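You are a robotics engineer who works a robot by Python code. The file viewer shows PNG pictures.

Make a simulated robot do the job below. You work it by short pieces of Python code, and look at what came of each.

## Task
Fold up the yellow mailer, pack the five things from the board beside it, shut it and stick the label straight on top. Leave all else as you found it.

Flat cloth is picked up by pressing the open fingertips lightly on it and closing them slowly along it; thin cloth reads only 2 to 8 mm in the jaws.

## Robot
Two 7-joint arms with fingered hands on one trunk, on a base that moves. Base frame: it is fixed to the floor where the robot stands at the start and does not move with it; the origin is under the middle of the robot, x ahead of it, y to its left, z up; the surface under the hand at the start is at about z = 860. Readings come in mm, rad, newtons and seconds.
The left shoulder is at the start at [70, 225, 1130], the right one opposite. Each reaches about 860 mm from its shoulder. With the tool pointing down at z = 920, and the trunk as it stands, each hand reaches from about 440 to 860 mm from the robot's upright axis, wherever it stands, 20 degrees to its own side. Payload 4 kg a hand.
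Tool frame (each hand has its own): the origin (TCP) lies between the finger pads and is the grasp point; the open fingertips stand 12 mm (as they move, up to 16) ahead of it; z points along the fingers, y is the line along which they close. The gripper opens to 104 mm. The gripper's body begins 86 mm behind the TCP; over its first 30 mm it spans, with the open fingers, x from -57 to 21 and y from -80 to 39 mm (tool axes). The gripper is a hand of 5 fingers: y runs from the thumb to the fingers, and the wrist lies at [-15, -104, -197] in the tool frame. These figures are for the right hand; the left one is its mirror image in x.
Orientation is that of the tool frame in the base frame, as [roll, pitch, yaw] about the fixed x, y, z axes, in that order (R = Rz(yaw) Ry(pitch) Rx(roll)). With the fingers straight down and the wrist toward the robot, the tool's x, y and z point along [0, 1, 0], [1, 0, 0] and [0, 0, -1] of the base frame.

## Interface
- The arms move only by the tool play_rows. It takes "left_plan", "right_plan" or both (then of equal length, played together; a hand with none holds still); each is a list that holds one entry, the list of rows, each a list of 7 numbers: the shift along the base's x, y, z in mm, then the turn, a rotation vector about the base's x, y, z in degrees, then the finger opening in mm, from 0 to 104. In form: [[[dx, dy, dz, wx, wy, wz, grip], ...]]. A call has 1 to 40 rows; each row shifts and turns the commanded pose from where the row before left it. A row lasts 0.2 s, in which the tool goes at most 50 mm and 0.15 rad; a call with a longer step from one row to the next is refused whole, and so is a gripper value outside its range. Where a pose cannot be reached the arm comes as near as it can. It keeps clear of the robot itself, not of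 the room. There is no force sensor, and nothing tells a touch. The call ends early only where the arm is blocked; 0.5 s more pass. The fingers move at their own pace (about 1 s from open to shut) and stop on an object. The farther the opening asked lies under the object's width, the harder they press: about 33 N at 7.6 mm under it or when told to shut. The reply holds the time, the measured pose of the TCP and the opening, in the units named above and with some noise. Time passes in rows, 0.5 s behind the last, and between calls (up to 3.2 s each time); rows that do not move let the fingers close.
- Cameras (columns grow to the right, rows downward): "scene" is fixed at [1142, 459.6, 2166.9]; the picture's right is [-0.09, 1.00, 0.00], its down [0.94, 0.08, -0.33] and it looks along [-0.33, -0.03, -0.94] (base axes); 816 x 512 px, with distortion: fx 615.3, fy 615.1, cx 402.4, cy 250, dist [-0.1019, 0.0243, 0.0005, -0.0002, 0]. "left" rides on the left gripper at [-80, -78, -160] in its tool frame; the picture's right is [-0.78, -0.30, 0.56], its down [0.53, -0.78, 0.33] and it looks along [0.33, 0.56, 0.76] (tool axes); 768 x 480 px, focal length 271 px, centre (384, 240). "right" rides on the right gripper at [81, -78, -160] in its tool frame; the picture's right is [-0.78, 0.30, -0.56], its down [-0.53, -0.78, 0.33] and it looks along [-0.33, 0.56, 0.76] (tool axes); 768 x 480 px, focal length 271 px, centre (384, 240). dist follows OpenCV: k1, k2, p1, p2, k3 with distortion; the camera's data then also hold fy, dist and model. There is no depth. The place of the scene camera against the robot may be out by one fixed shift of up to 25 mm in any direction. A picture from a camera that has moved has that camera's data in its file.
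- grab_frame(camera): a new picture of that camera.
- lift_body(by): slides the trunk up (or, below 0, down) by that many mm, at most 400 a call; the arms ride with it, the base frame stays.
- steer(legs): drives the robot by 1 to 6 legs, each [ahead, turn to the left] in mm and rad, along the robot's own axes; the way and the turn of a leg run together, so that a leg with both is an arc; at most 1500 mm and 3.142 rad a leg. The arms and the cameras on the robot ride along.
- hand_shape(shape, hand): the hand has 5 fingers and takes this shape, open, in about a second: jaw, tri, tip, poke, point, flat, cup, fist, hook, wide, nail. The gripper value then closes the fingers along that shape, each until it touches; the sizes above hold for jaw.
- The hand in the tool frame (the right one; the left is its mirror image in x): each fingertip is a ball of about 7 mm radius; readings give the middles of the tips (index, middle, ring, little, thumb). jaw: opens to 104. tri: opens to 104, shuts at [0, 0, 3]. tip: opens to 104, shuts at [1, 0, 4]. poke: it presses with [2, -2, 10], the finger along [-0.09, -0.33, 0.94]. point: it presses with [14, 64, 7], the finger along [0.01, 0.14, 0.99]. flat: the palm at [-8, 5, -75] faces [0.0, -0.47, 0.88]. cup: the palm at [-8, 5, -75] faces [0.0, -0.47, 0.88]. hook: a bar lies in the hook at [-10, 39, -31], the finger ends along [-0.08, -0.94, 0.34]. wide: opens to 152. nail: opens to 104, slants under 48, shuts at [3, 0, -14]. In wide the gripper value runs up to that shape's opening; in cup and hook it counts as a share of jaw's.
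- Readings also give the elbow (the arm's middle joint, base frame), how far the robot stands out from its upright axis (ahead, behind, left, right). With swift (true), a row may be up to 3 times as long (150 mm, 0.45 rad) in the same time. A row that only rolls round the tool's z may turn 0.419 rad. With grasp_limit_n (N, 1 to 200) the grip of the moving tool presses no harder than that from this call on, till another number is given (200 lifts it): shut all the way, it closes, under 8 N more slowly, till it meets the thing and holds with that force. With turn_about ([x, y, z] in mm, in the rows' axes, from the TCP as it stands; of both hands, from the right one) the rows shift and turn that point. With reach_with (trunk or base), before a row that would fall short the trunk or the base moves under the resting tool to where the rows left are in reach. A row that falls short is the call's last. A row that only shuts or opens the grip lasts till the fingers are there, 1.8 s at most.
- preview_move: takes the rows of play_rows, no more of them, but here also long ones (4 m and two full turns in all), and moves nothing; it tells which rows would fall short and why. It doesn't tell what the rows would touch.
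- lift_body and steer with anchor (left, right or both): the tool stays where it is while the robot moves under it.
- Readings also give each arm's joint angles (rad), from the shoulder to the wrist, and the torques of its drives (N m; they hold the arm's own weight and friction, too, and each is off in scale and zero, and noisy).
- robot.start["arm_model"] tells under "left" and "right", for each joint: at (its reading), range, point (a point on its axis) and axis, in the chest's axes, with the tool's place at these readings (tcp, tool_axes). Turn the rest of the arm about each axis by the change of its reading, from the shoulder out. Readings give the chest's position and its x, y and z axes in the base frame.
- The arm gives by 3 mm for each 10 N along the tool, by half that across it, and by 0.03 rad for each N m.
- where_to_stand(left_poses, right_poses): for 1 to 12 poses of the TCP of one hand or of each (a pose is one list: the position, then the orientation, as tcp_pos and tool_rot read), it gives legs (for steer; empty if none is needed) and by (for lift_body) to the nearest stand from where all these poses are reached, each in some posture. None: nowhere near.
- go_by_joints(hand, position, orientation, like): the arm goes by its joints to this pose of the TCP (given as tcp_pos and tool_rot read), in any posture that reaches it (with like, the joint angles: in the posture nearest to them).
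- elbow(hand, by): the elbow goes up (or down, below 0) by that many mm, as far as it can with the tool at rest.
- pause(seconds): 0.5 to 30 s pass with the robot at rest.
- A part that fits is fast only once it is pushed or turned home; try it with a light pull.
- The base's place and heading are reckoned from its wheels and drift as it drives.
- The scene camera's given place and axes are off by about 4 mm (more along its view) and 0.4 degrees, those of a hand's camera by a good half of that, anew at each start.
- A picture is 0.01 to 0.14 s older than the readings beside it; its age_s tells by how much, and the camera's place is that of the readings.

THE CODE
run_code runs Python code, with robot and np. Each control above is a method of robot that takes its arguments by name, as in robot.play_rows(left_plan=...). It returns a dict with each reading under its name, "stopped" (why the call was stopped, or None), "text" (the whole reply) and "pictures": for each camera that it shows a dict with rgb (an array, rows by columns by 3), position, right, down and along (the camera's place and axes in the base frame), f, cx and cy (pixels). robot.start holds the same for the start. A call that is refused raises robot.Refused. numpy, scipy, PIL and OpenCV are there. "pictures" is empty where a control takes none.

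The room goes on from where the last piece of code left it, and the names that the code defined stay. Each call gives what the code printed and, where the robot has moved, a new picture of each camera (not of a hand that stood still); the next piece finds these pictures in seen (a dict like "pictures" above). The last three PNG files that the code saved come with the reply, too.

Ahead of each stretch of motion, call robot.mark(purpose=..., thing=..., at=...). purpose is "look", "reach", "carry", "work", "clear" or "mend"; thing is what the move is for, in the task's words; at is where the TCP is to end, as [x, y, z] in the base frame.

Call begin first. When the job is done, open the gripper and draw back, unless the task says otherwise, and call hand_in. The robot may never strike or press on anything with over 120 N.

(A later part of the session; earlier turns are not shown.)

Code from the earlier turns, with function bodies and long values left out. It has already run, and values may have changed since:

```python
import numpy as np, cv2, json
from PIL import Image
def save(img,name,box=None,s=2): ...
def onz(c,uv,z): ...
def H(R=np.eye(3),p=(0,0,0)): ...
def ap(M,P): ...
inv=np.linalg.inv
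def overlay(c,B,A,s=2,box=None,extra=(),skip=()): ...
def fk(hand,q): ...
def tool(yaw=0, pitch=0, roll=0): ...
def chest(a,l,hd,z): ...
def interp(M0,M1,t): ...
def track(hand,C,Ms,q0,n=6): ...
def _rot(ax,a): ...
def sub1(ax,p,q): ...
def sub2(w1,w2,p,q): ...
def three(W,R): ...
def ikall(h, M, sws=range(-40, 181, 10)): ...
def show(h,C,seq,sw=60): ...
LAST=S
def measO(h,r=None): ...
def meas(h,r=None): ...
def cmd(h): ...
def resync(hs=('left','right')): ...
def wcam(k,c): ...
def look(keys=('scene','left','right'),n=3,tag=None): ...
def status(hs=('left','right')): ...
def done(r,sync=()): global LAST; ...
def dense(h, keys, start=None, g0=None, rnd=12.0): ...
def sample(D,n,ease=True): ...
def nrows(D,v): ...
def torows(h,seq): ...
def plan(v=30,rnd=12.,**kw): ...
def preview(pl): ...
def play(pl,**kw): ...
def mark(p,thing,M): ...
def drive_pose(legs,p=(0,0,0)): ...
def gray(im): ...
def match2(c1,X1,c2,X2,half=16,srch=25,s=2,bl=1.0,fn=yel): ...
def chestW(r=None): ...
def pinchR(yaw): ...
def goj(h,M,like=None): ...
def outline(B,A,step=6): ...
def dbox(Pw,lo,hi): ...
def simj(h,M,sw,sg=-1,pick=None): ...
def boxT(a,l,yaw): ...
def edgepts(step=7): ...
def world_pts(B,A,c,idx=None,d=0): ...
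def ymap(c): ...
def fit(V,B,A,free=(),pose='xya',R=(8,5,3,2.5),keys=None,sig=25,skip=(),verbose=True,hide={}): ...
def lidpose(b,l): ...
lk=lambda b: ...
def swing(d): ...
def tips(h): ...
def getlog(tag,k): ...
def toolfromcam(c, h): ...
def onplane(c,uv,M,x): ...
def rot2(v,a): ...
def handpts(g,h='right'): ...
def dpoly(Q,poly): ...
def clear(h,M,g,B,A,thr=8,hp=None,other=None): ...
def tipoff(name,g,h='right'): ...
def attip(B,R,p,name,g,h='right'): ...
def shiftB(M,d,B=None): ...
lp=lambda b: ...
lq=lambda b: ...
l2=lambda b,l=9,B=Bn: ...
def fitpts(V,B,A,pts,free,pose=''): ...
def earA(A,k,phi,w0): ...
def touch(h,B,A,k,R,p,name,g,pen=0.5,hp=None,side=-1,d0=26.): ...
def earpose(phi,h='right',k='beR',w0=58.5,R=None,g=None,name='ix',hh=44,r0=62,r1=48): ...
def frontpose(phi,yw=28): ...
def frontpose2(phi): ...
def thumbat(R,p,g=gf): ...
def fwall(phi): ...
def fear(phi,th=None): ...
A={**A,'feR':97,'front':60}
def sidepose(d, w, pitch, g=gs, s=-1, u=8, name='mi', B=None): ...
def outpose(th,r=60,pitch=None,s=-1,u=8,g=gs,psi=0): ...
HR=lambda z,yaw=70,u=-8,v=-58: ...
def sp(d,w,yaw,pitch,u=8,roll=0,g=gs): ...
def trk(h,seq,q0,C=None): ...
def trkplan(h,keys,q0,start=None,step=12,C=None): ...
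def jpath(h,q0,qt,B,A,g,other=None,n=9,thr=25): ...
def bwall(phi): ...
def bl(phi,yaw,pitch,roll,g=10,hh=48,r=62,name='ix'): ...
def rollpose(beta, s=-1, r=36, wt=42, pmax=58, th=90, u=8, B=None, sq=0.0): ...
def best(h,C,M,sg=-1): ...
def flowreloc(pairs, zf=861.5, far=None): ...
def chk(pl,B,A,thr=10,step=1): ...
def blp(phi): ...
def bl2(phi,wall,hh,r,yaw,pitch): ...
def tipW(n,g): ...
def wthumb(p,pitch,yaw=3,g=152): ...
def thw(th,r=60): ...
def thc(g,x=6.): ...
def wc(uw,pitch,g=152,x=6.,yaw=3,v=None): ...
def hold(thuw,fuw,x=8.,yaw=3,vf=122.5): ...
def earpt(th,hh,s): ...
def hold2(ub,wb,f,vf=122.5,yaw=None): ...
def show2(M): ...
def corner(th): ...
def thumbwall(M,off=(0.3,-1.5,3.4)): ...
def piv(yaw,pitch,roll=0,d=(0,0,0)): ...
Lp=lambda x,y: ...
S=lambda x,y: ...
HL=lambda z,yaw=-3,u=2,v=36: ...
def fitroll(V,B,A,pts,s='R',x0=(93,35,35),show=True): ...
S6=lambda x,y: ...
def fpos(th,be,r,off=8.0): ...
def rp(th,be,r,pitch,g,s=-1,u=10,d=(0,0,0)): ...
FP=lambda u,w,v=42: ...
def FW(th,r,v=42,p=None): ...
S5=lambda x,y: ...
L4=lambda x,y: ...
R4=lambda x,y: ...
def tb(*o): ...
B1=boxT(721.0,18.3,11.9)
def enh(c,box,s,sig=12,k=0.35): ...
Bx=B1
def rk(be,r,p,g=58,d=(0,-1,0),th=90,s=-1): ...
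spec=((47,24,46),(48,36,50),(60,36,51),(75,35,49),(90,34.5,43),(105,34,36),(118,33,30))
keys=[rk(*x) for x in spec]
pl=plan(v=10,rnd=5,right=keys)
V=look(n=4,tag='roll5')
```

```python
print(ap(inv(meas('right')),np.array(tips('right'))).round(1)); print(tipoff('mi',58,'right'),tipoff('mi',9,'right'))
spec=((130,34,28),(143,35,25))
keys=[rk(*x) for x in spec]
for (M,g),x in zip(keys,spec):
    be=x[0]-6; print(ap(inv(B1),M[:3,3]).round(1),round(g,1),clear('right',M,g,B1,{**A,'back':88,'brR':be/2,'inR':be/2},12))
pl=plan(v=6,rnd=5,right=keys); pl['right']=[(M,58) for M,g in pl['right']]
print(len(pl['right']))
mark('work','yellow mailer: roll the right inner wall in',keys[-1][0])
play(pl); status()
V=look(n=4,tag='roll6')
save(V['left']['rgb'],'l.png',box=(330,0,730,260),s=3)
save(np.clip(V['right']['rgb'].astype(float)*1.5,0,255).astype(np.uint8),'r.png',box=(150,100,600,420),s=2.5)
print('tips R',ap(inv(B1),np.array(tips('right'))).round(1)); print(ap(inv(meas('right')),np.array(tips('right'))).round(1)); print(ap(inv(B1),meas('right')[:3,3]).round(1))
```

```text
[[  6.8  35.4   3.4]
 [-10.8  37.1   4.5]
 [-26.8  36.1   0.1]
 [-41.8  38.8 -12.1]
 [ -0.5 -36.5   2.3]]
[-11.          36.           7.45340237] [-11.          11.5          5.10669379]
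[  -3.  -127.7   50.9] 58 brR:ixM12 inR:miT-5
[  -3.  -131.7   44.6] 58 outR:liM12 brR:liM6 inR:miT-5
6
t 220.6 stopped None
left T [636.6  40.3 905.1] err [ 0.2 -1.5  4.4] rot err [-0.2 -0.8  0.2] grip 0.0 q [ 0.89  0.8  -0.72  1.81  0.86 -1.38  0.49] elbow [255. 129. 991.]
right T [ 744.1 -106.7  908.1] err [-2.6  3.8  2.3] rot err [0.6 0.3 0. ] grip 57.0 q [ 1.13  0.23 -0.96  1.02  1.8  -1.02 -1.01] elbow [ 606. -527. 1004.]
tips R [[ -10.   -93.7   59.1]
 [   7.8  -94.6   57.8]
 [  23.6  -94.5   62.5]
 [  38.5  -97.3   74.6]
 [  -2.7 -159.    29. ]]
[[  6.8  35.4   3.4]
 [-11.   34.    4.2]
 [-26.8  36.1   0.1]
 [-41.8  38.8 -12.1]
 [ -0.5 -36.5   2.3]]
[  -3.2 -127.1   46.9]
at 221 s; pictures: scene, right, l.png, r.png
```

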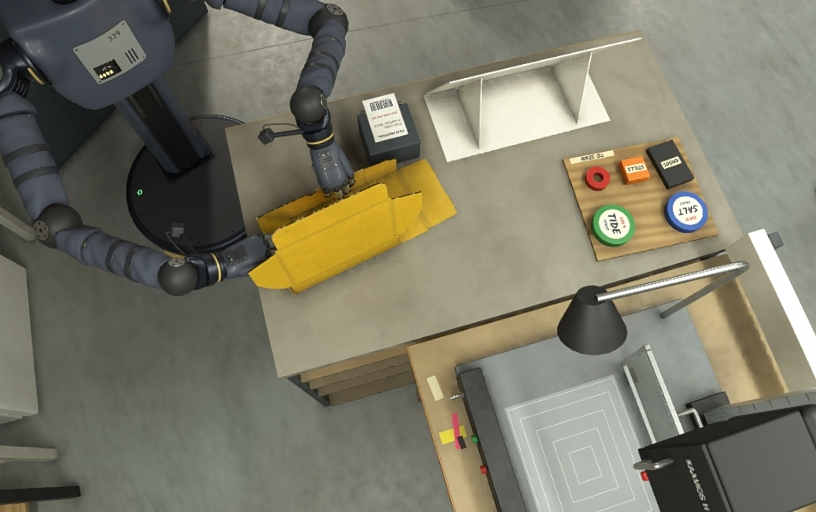

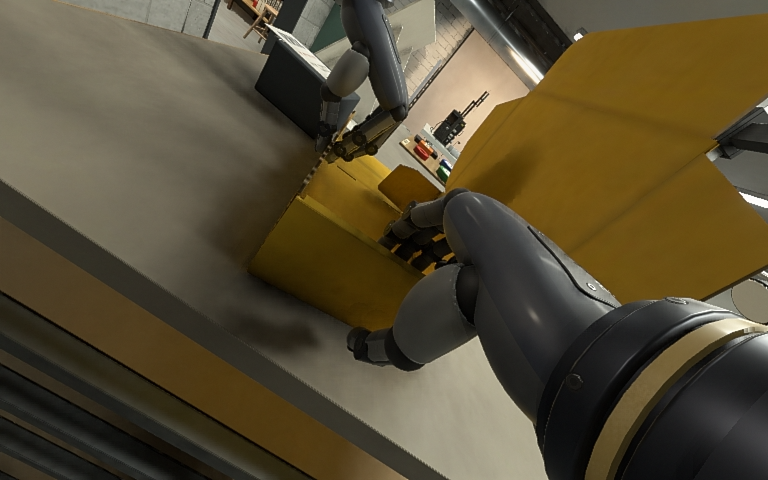

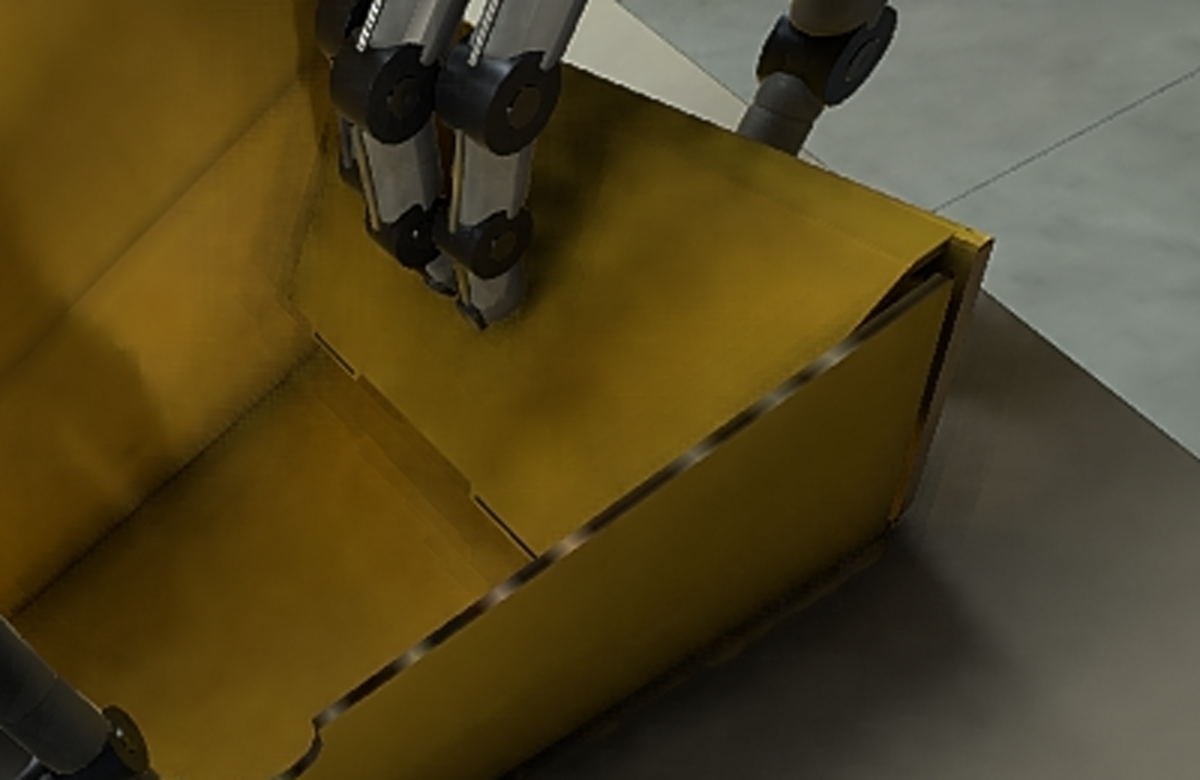

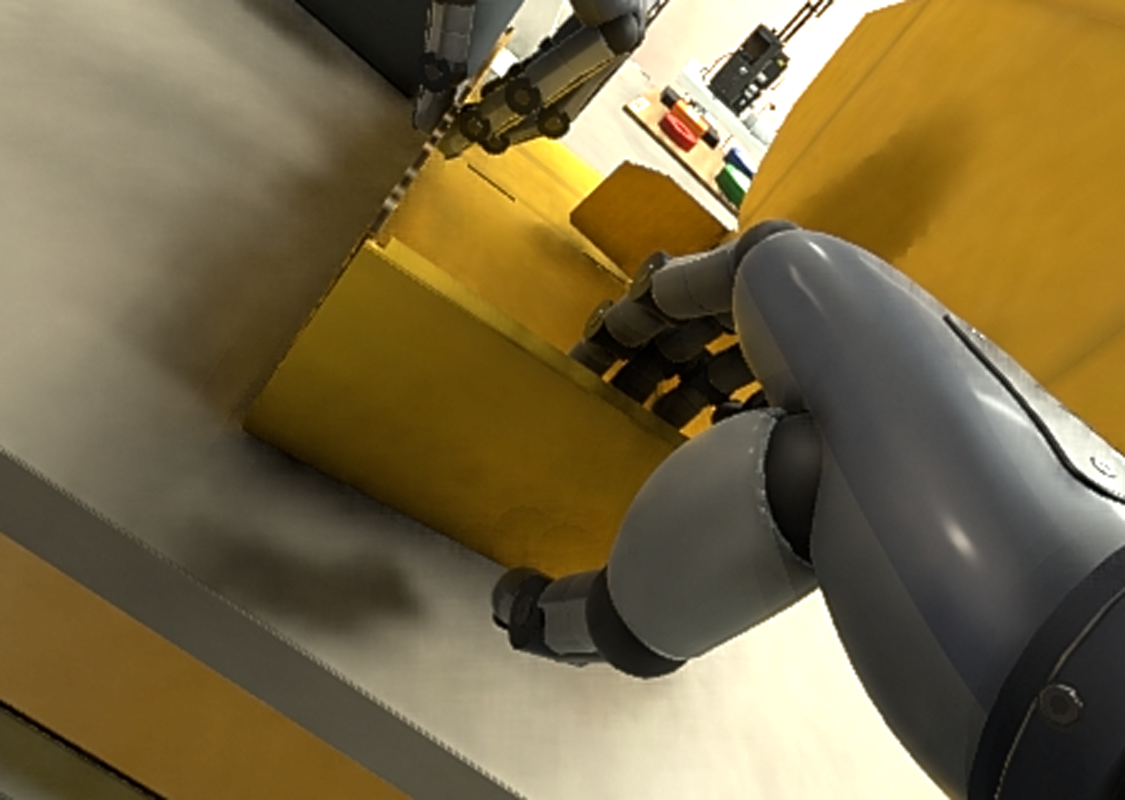

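```python
A.update(back=89,outR=90,brR=90,inR=90)
RS=lambda v,w,p,u=-3,s=-1: B1@H(tool(-90*s,p,0),(u,v,w))
for p in (25,18,12,6): print(p,clear('right',RS(-125.3,46,p),9,B1,A,12))
seq=[(RS(-131,44.6,25),44),(RS(-130.5,44.6,25),32),(RS(-130,44.6,23),24),(RS(-129.5,44.6,20),17),(RS(-129,44.6,17),11),(RS(-128.5,44.6,14),6),(RS(-128,44.6,12),0),(RS(-128,44.6,12),0),(RS(-128,44.6,12),0)]
mark('work','yellow mailer: press the right inner wall out against the ears',seq[-1][0])
play({'right':seq}); status()
V=look(n=4,tag='roll7')
save(V['left']['rgb'],'l.png',box=(330,0,730,260),s=3)
save(np.clip(V['right']['rgb'].astype(float)*1.5,0,255).astype(np.uint8),'r.png',box=(150,100,600,420),s=2.5)
print('tips R',ap(inv(B1),np.array(tips('right'))).round(1)); print(ap(inv(meas('right')),np.array(tips('right'))).round(1)); print(ap(inv(B1),meas('right')[:3,3]).round(1)); print(LAST['text'][:1500] if isinstance(LAST,dict) and 'text' in LAST else '')
```

```text
25 feR:thT0 beR:thT1 outR:thT-3 brR:liM-5 inR:liT-5 dustR:palm12
18 feR:thT1 beR:thT1 outR:thT-2 brR:liM-2 inR:liM-3 dustR:palm10
12 feR:thT2 beR:thT1 outR:thT-1 brR:liM1 inR:liT-0 dustR:palm9
6 feR:thT2 beR:thT1 outR:thT-0 brR:liM4 inR:ixT0 dustR:palm7
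t 223.3 stopped None
left T [637.   40.5 905. ] err [ 0.5 -1.2  4.3] rot err [-0.1 -0.8  0.2] grip 0.0 q [ 0.89  0.8  -0.72  1.81  0.86 -1.38  0.49] elbow [255. 129. 991.]
right T [ 743.8 -105.9  906.4] err [-1.2  1.4  0.6] rot err [0.3 0.2 0.2] grip 19.8 q [ 1.26  0.17 -1.08  0.96  1.68 -1.11 -0.86] elbow [ 615. -500. 1038.]
tips R [[ -10.8 -107.5   47.5]
 [   8.  -107.7   47. ]
 [  24.6 -106.3   49.2]
 [  38.4 -111.3   60.7]
 [  -4.1 -134.9   42.3]]
[[  7.5  18.8   1.8]
 [-11.3  18.4   2.2]
 [-27.9  20.2   0.3]
 [-41.7  17.8 -12. ]
 [  0.9  -9.1   1. ]]
[  -3.3 -126.2   45.2]
t: 223.3
left_tcp_pos: [579.0, 258.4, 905.0]
left_tool_rot: [3.131, 0.008, 2.064]
left_grip_width: 0.0
left_shape: wide
left_fingertips: [[-6.2, -1.1, 2.4], [11.2, -0.8, 3.2], [27.3, -0.8, -1.2], [42.5, 1.5, -12.5], [0.3, -11.8, 2.0]]
left_joint angles: [0.887, 0.798, -0.721, 1.81, 0.862, -1.379, 0.489]
left_joint torques: [13.97, 2.91, 6.0, 3.69, 0.1, 0.7, 0.22]
left_elbow: [189.4, 210.7, 990.7]
right_tcp_pos: [729.5, 157.4, 906.4]
right_tool_rot: [2.926, -0.001, -2.581]
right_grip_width: 19.8
right_shape: jaw
right_fingertips: [[7.5, 18.8, 1.8], [-11.3, 18.4, 2.2], [-27.9, 20.2, 0.3], [-41.7, 17.8, -12.0], [0.9, -9.1, 1.0]]
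right_joint angles: [1.257, 0.166, -1.077, 0.955, 1.679, -1.112, -0.859]
right_joint torques: [19.89, -2.35, 7.86, 3.57, 1.05, 0.85, 0.08]
right_elbow: [742.9, -256.7, 1038.4]
right joints allow a turn about the tool's z of: [2.793, -0.524]
trunk travel left (down, up): [-626.0, 314.0]
robot x, y, heading: [276.5, -303.9, 0.707]
stands out: [706.0, 270.0, 533.0, 344.0]
chest position: [279.1, -304.3, 1131.8]
chest axes: [[0.7617, 0.6479, 0.0002], [-0.6479, 0.7617, 0.0003], [0.0, -0.0004, 1.0]]
at 223 s; pictures: scene, right, l.png, r.png
```

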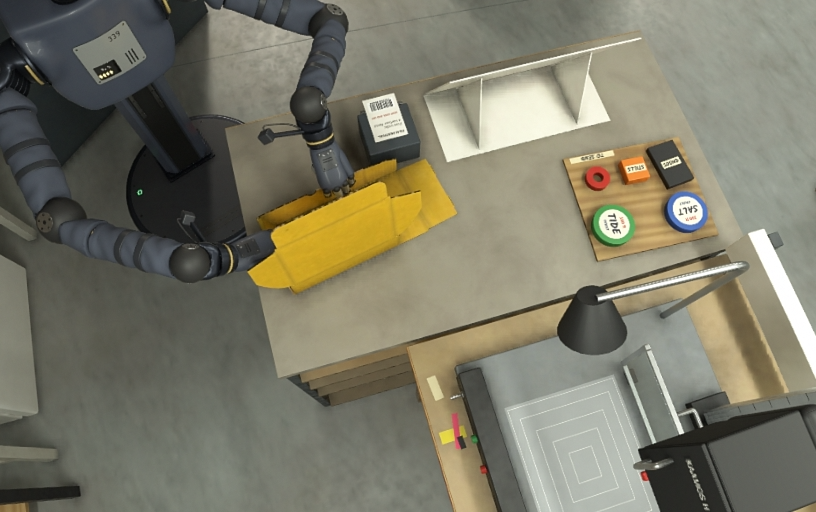

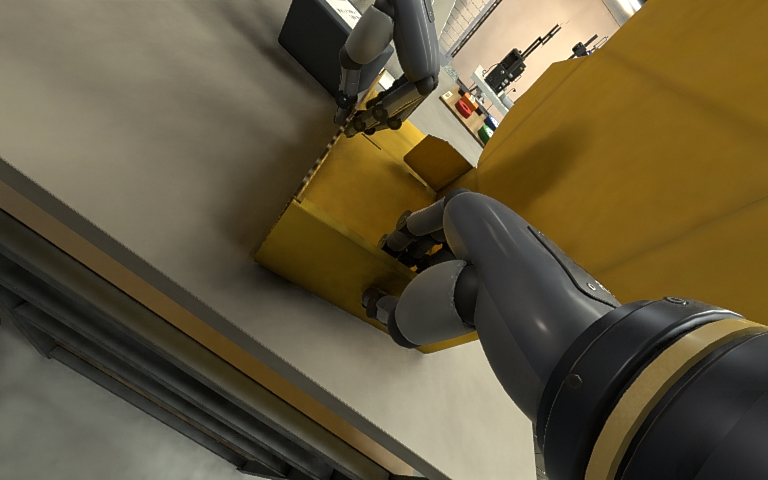

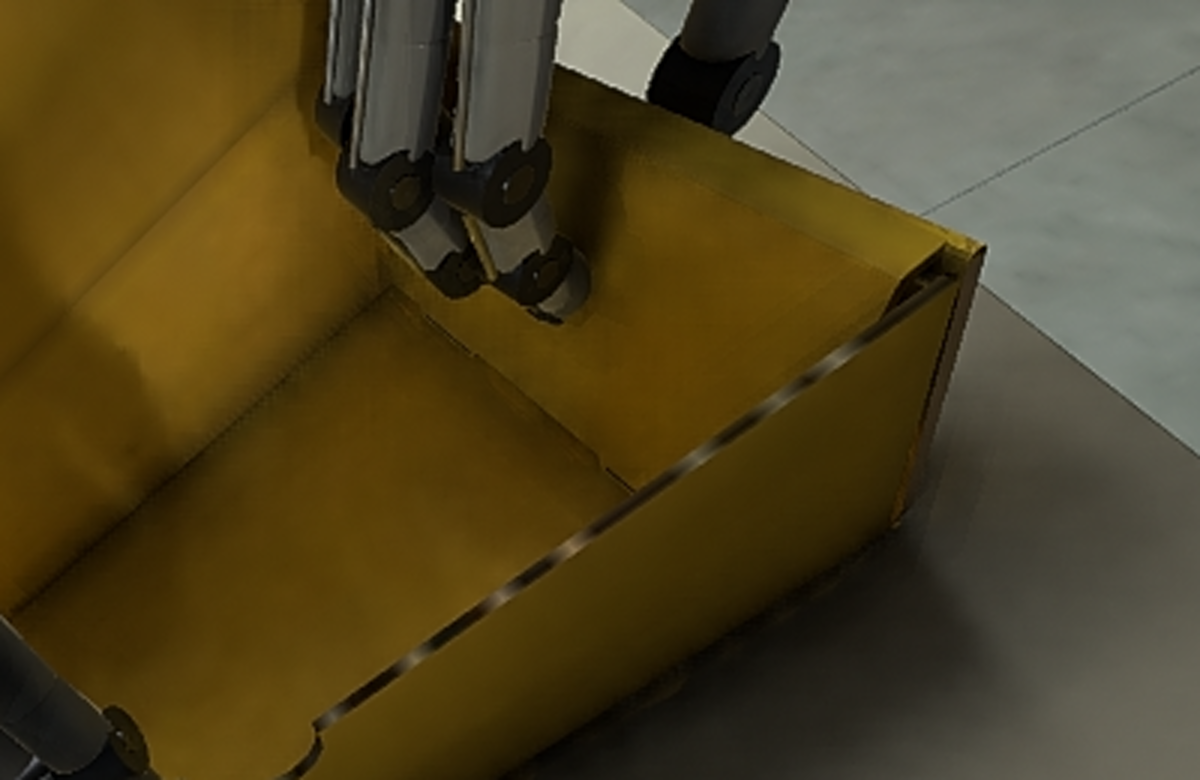

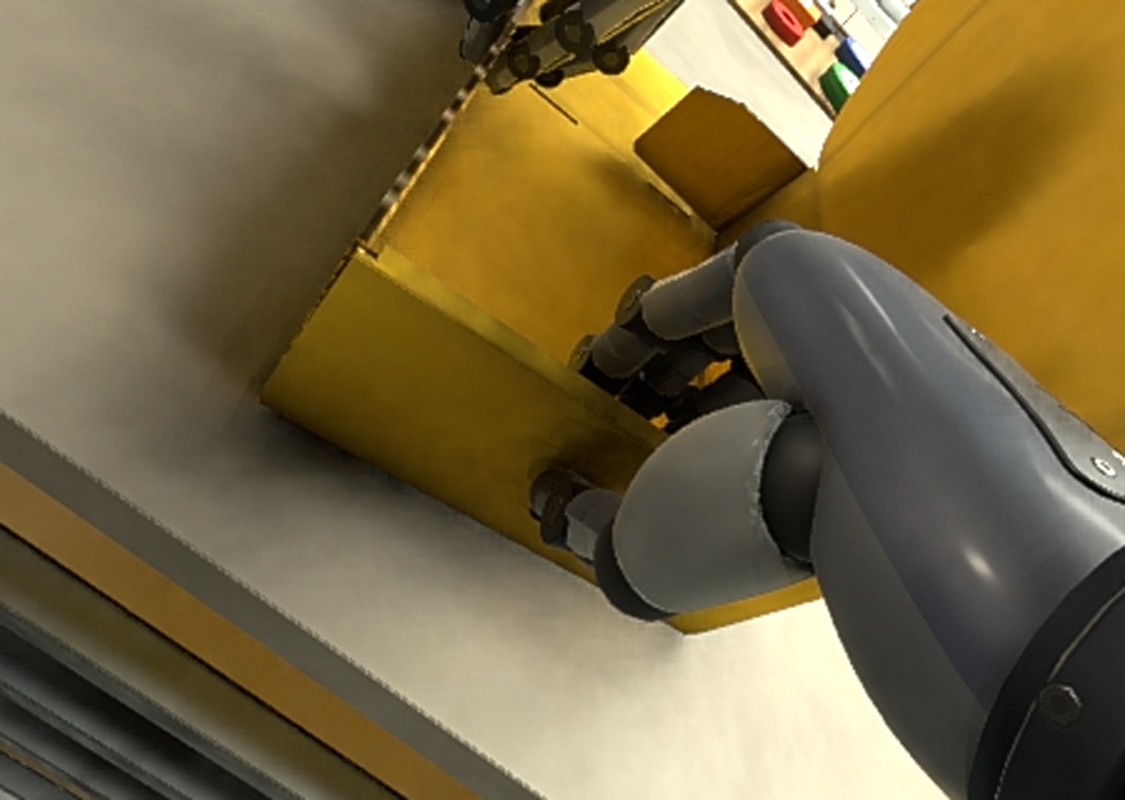

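```python
V=look(n=10,tag='roll7b')
L3=lambda x,y:(330+(x+0.5)/3-0.5,(y+0.5)/3-0.5)
for p in ((425,316),(475,356),(603,467),(632,491),(395,290)):
    print(p,[ap(inv(B1),onz(V['left'],L3(*p),z)).round(1) for z in (862.5,865.5)])
Image.fromarray(enh(V['left'],(430,60,580,190),8,8,0.25)).save('l.png')
save(np.clip(V['left']['rgb'].astype(float)*1.5,0,255).astype(np.uint8),'l2.png',box=(590,55,680,135),s=12)
Image.fromarray(overlay(V['left'],B1,A,3,(330,0,730,260))).save('l3.png')
```

```text
(425, 316) [array([ 59. , -98.8,   1.3]), array([ 55.7, -97.9,   4.3])]
(475, 356) [array([ 31.1, -99.4,   1.3]), array([ 28.3, -98.5,   4.3])]
(603, 467) [array([-28.6, -99.2,   1.3]), array([-30.6, -98.2,   4.3])]
(632, 491) [array([-39.6, -99.3,   1.3]), array([-41.5, -98.4,   4.3])]
(395, 290) [array([ 78.3, -98.8,   1.3]), array([ 74.7, -97.9,   4.3])]
at 223 s; pictures: l.png, l2.png, l3.png
```

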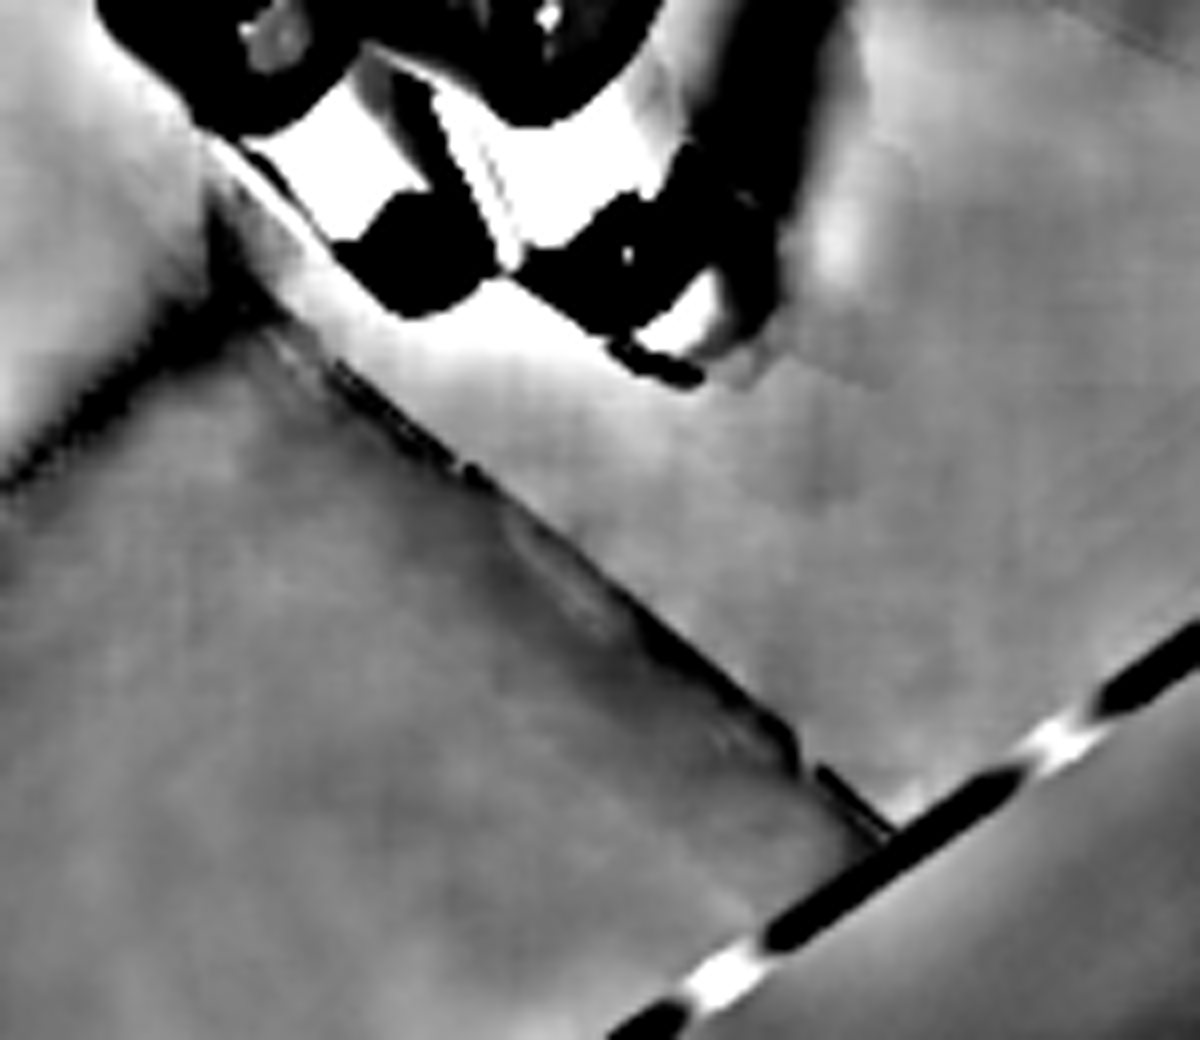

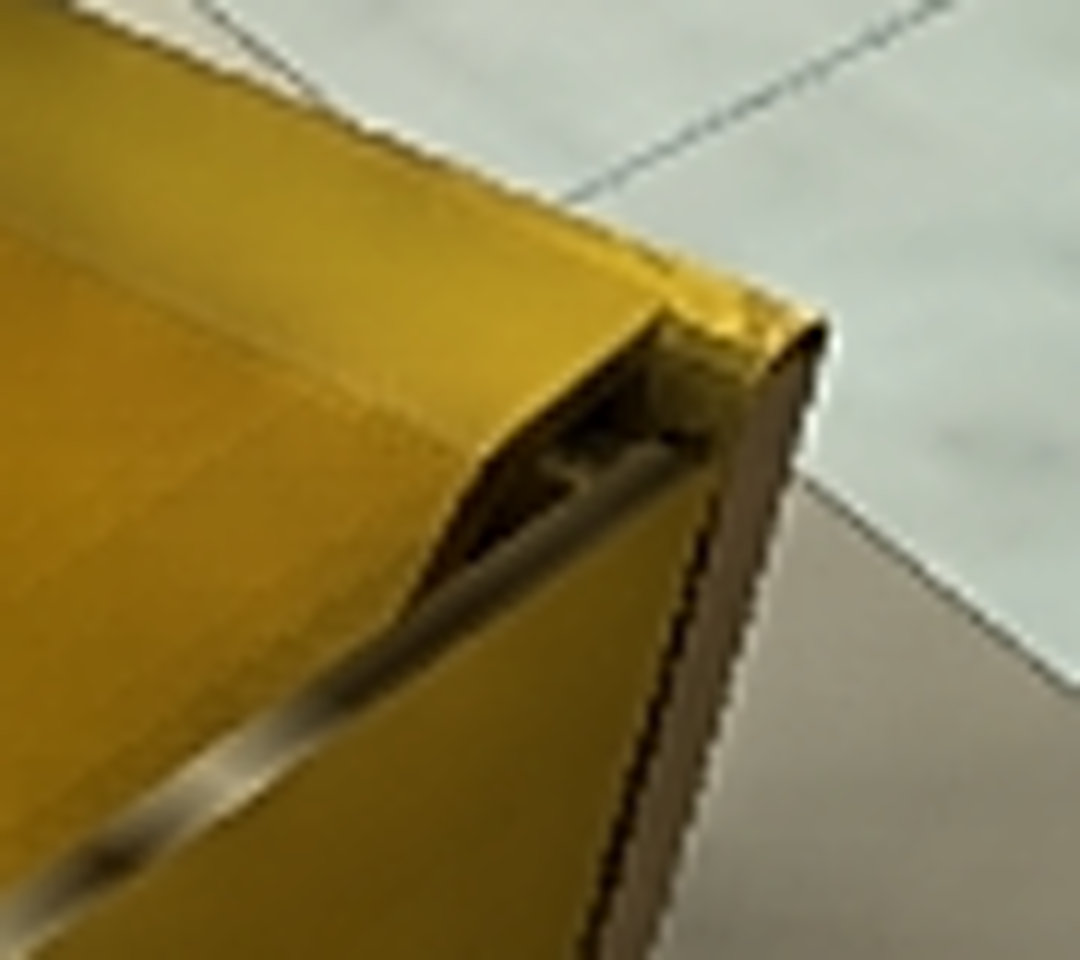

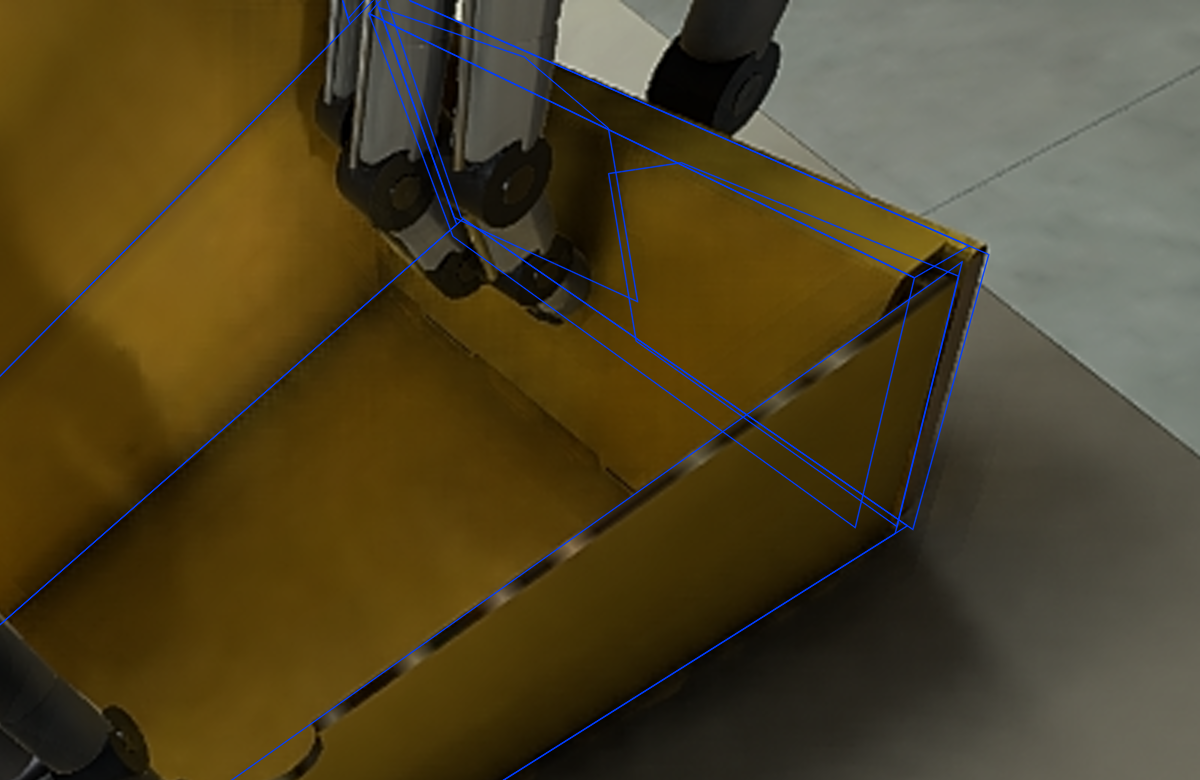

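```python
Aq={**A,'back':89,'lid':10,'outR':89,'brR':86,'inR':75}
seq=[(RS(-128,43,12,u=-3),28),(RS(-127.5,37,10,u=-4.5),35),(RS(-127,29,8,u=-6),40),(RS(-126.5,21,6,u=-7.5),44),(RS(-126,15,4,u=-8),48),(RS(-126,13,4,u=-8),48)]
for M,g in seq: print(g,clear('right',shiftB(M,(0,1.8,0),B1),g,B1,Aq,10))
print('closed',clear('right',shiftB(seq[-1][0],(0,1.8,0),B1),9,B1,A,12))
r=preview({'right':seq})
```

```text
28 beR:thT7 outR:thT8 brR:liM8 inR:miT-2
35 inR:miT-1
40 inR:miT-1
44 base:miT8 inR:miT-2 table:thT6
48 base:miT1 inR:miT-2 table:thT0
48 base:miT-1 inR:miT-2 table:thT-2
closed base:miT0 feR:thT1 beR:thT6 outR:thT-1 brR:liP9 inR:ixT1 table:thT2
6 rows: every row is in reach
right fingertips at the last pose, as now bent (base frame): [[708.0, 168.0, 873.0], [722.0, 179.0, 874.0], [736.0, 188.0, 876.0], [751.0, 194.0, 888.0], [727.0, 148.0, 873.0]]
at 223 s; pictures: scene
```

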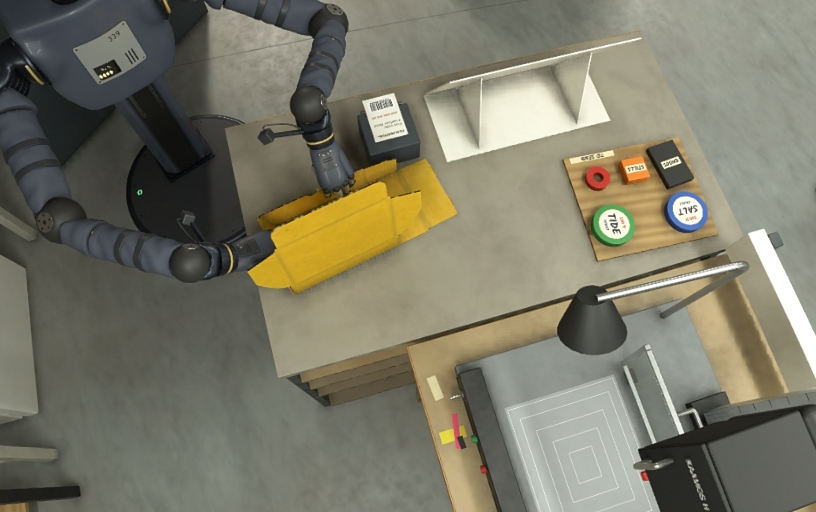

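```python
seq=[(RS(-128,44,12,u=-3),30),(RS(-127.5,39,10,u=-4.5),36),(RS(-127,31,8,u=-6),41),(RS(-126.5,24,6,u=-7.5),44.5),(RS(-126,19.5,4,u=-8),48),(RS(-126,18.5,4,u=-8),48)]
mark('work','yellow mailer: press the right inner wall out against the ears',seq[-1][0])
play({'right':seq}); status()
V=look(n=4,tag='roll8')
save(V['left']['rgb'],'l.png',box=(330,0,730,260),s=3)
print('tips R',ap(inv(B1),np.array(tips('right'))).round(1)); print(ap(inv(B1),meas('right')[:3,3]).round(1))
```

```text
t 225.6 stopped None
left T [636.6  40.4 905. ] err [ 0.2 -1.4  4.3] rot err [-0.1 -0.8  0.2] grip 0.0 q [ 0.88  0.8  -0.72  1.81  0.86 -1.38  0.49] elbow [255. 129. 991.]
right T [ 737.7 -103.1  880.3] err [-2.6  2.8  0.6] rot err [ 0.3 -0.   0.3] grip 48.0 q [ 1.29  0.11 -1.18  0.9   1.63 -1.13 -0.81] elbow [ 612. -481. 1046.]
tips R [[ -14.5  -90.9   17.8]
 [   2.6  -90.2   18.1]
 [  19.7  -89.9   21.1]
 [  32.6  -88.5   33.9]
 [  -9.4 -153.9   13.7]]
[  -8.7 -122.3   19.1]
at 226 s; pictures: scene, right, l.png
```

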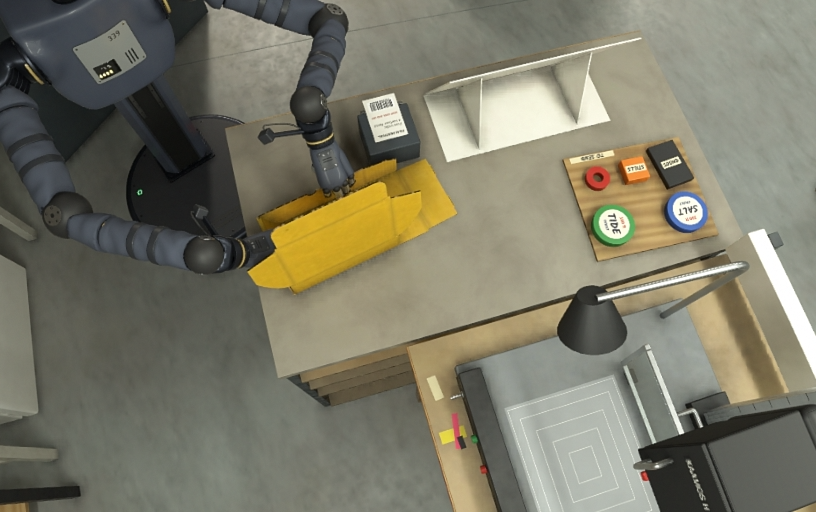

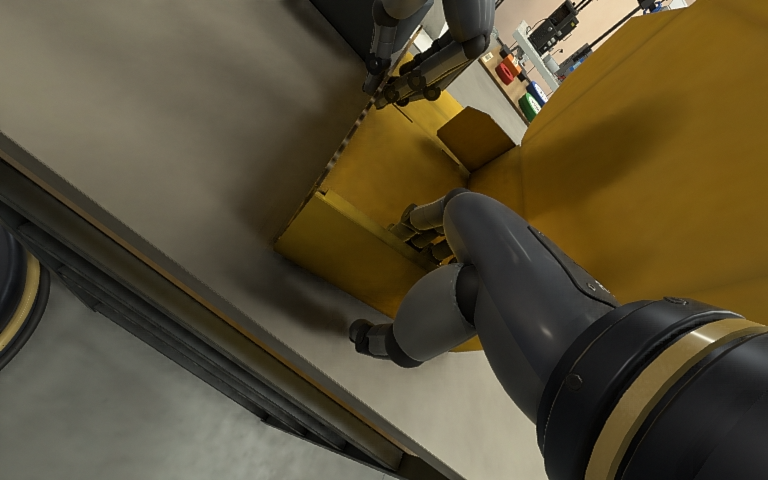

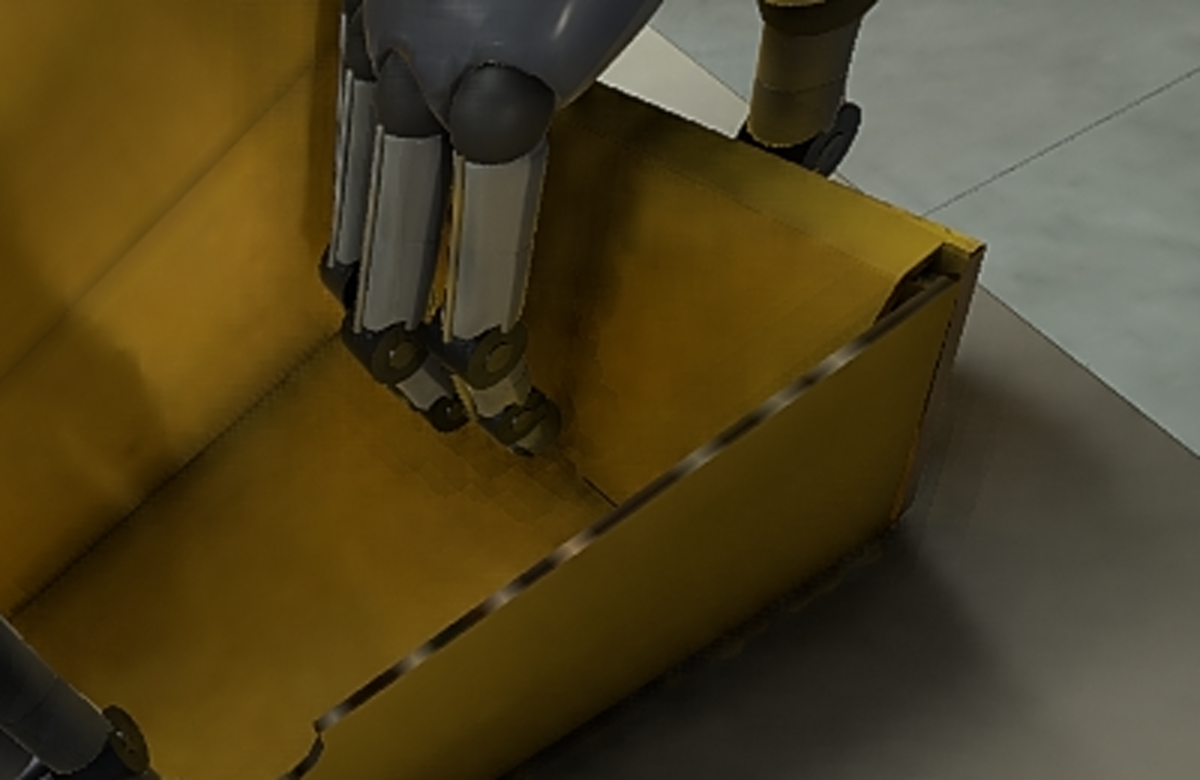

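```python
M=RS(-126.5,18.5,4,u=-8)
play({'right':[(M,0),(M,0),(M,0),(M,0),(M,0)]}); status()
V=look(n=6,tag='roll9')
save(V['left']['rgb'],'l.png',box=(330,0,730,260),s=3)
save(np.clip(V['left']['rgb'].astype(float)*1.5,0,255).astype(np.uint8),'l2.png',box=(590,55,680,135),s=10)
print('tips R',ap(inv(B1),np.array(tips('right'))).round(1)); print(ap(inv(meas('right')),np.array(tips('right'))).round(1)); print(ap(inv(B1),meas('right')[:3,3]).round(1)); print(LAST['text'][:200])
```

```text
t 228.9 stopped None
left T [637.1  43.4 905.1] err [-0.4  1.6  4.4] rot err [-0.  -0.4  0.4] grip 0.0 q [ 0.88  0.8  -0.72  1.81  0.86 -1.38  0.49] elbow [253. 128. 994.]
right T [ 741.6 -108.9  877.6] err [ 2.8 -0.9 -2.1] rot err [ 0.1 -0.1  0. ] grip 18.4 q [ 1.29  0.12 -1.18  0.9   1.63 -1.13 -0.81] elbow [ 612. -483. 1047.]
tips R [[ -12.2 -111.    15.8]
 [   5.  -109.4   15.5]
 [  21.2 -108.7   18.7]
 [  36.4 -106.1   30.8]
 [  -5.7 -128.7   17. ]]
[[  6.1  17.6   1.8]
 [-11.1  19.2   2.3]
 [-27.3  20.1  -0.8]
 [-42.6  23.5 -12.6]
 [ -0.4   0.1  -0.6]]
[  -6.1 -128.7   16.4]
t: 228.9
left_tcp_pos: [578.1, 261.2, 905.1]
left_tool_rot: [3.135, 0.004, 2.067]
left_grip_width: 0.0
left_shape: wide
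left_fingertips: [[-6.2, -1.1, 2.4], [11.2, -0.8, 3.2], [27.0, -2.0, -0.1], [42.
at 229 s; pictures: scene, right, l.png, l2.png
```

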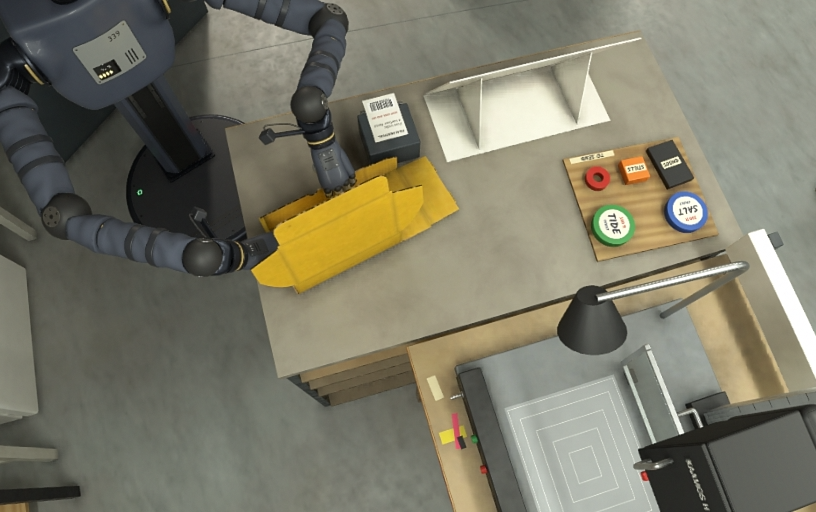

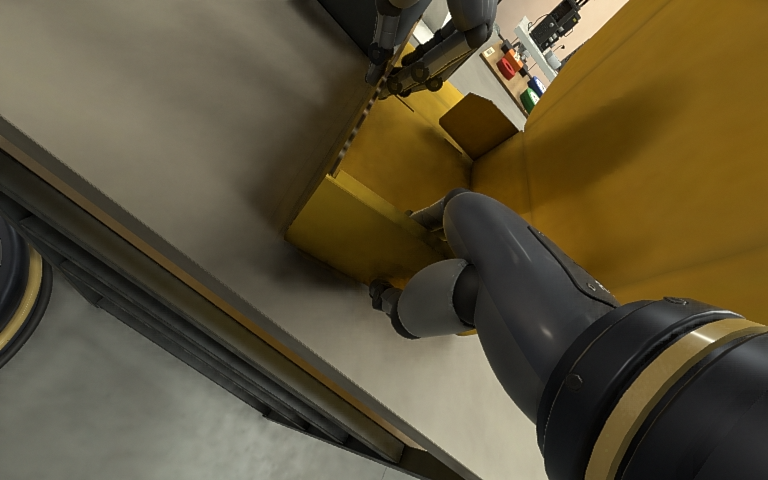

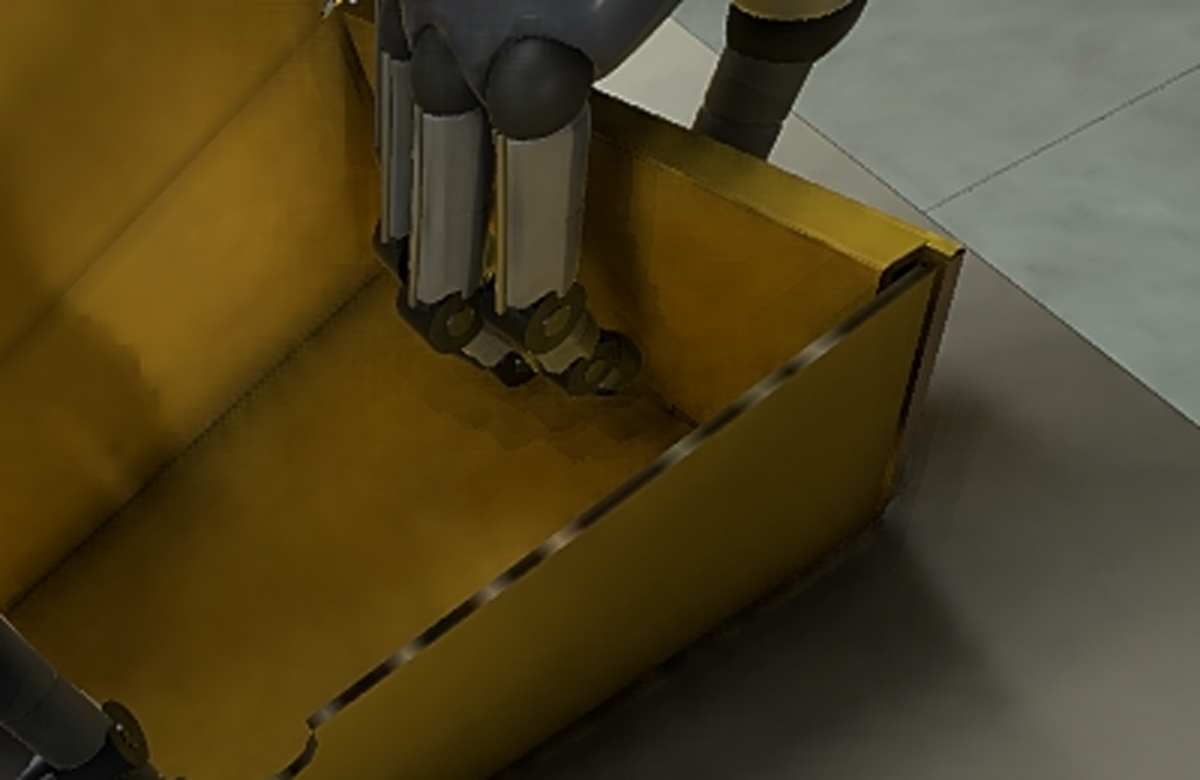

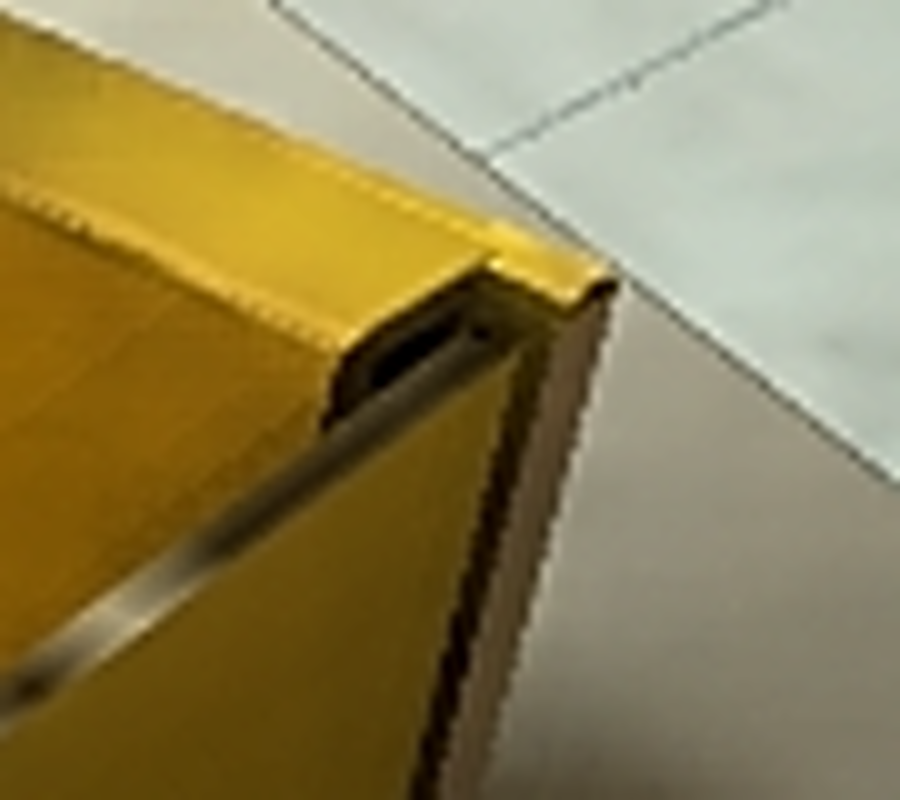

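```python
V=look(n=12,tag='roll9b')
Vp={k:getlog('front90',k) for k in ('scene','left','right')}
Image.fromarray(enh(V['left'],(480,80,600,180),10,8,0.2)).save('l.png')
Image.fromarray(enh(Vp['left'],(480,80,600,180),10,8,0.2)).save('l2.png')
# box motion from notch and corner
for nm,VV in (('now',V),('before',Vp)):
    c=VV['left']; print(nm,ap(inv(B1),c['position']).round(1))
Bg,Ag=fit(V,B1,{**A,'back':89,'lid':12,'dustR':6},free=['back','lid','feL','dustL','dustR','tuck','front'],pose='xya',keys=('scene',))
Image.fromarray(overlay(V['left'],B1,A,3,(330,0,730,260))).save('l3.png')
```

```text
now [-160.4  -34.5  203.2]
before [-162.1  -36.4  204. ]
box [723.9  25.7 861.2] rpy [ 0.   0.  13.5] {'back': '87.9±1.6', 'lid': '10.4±2.0', 'feL': '1.4±1.3', 'dustL': '-1.3±25.0', 'dustR': '2.2±2.5', 'tuck': '2.0±25.0', 'front': '89.7±0.5'} n [('scene', 254)] med 0.27
at 229 s; pictures: l.png, l2.png, l3.png
```

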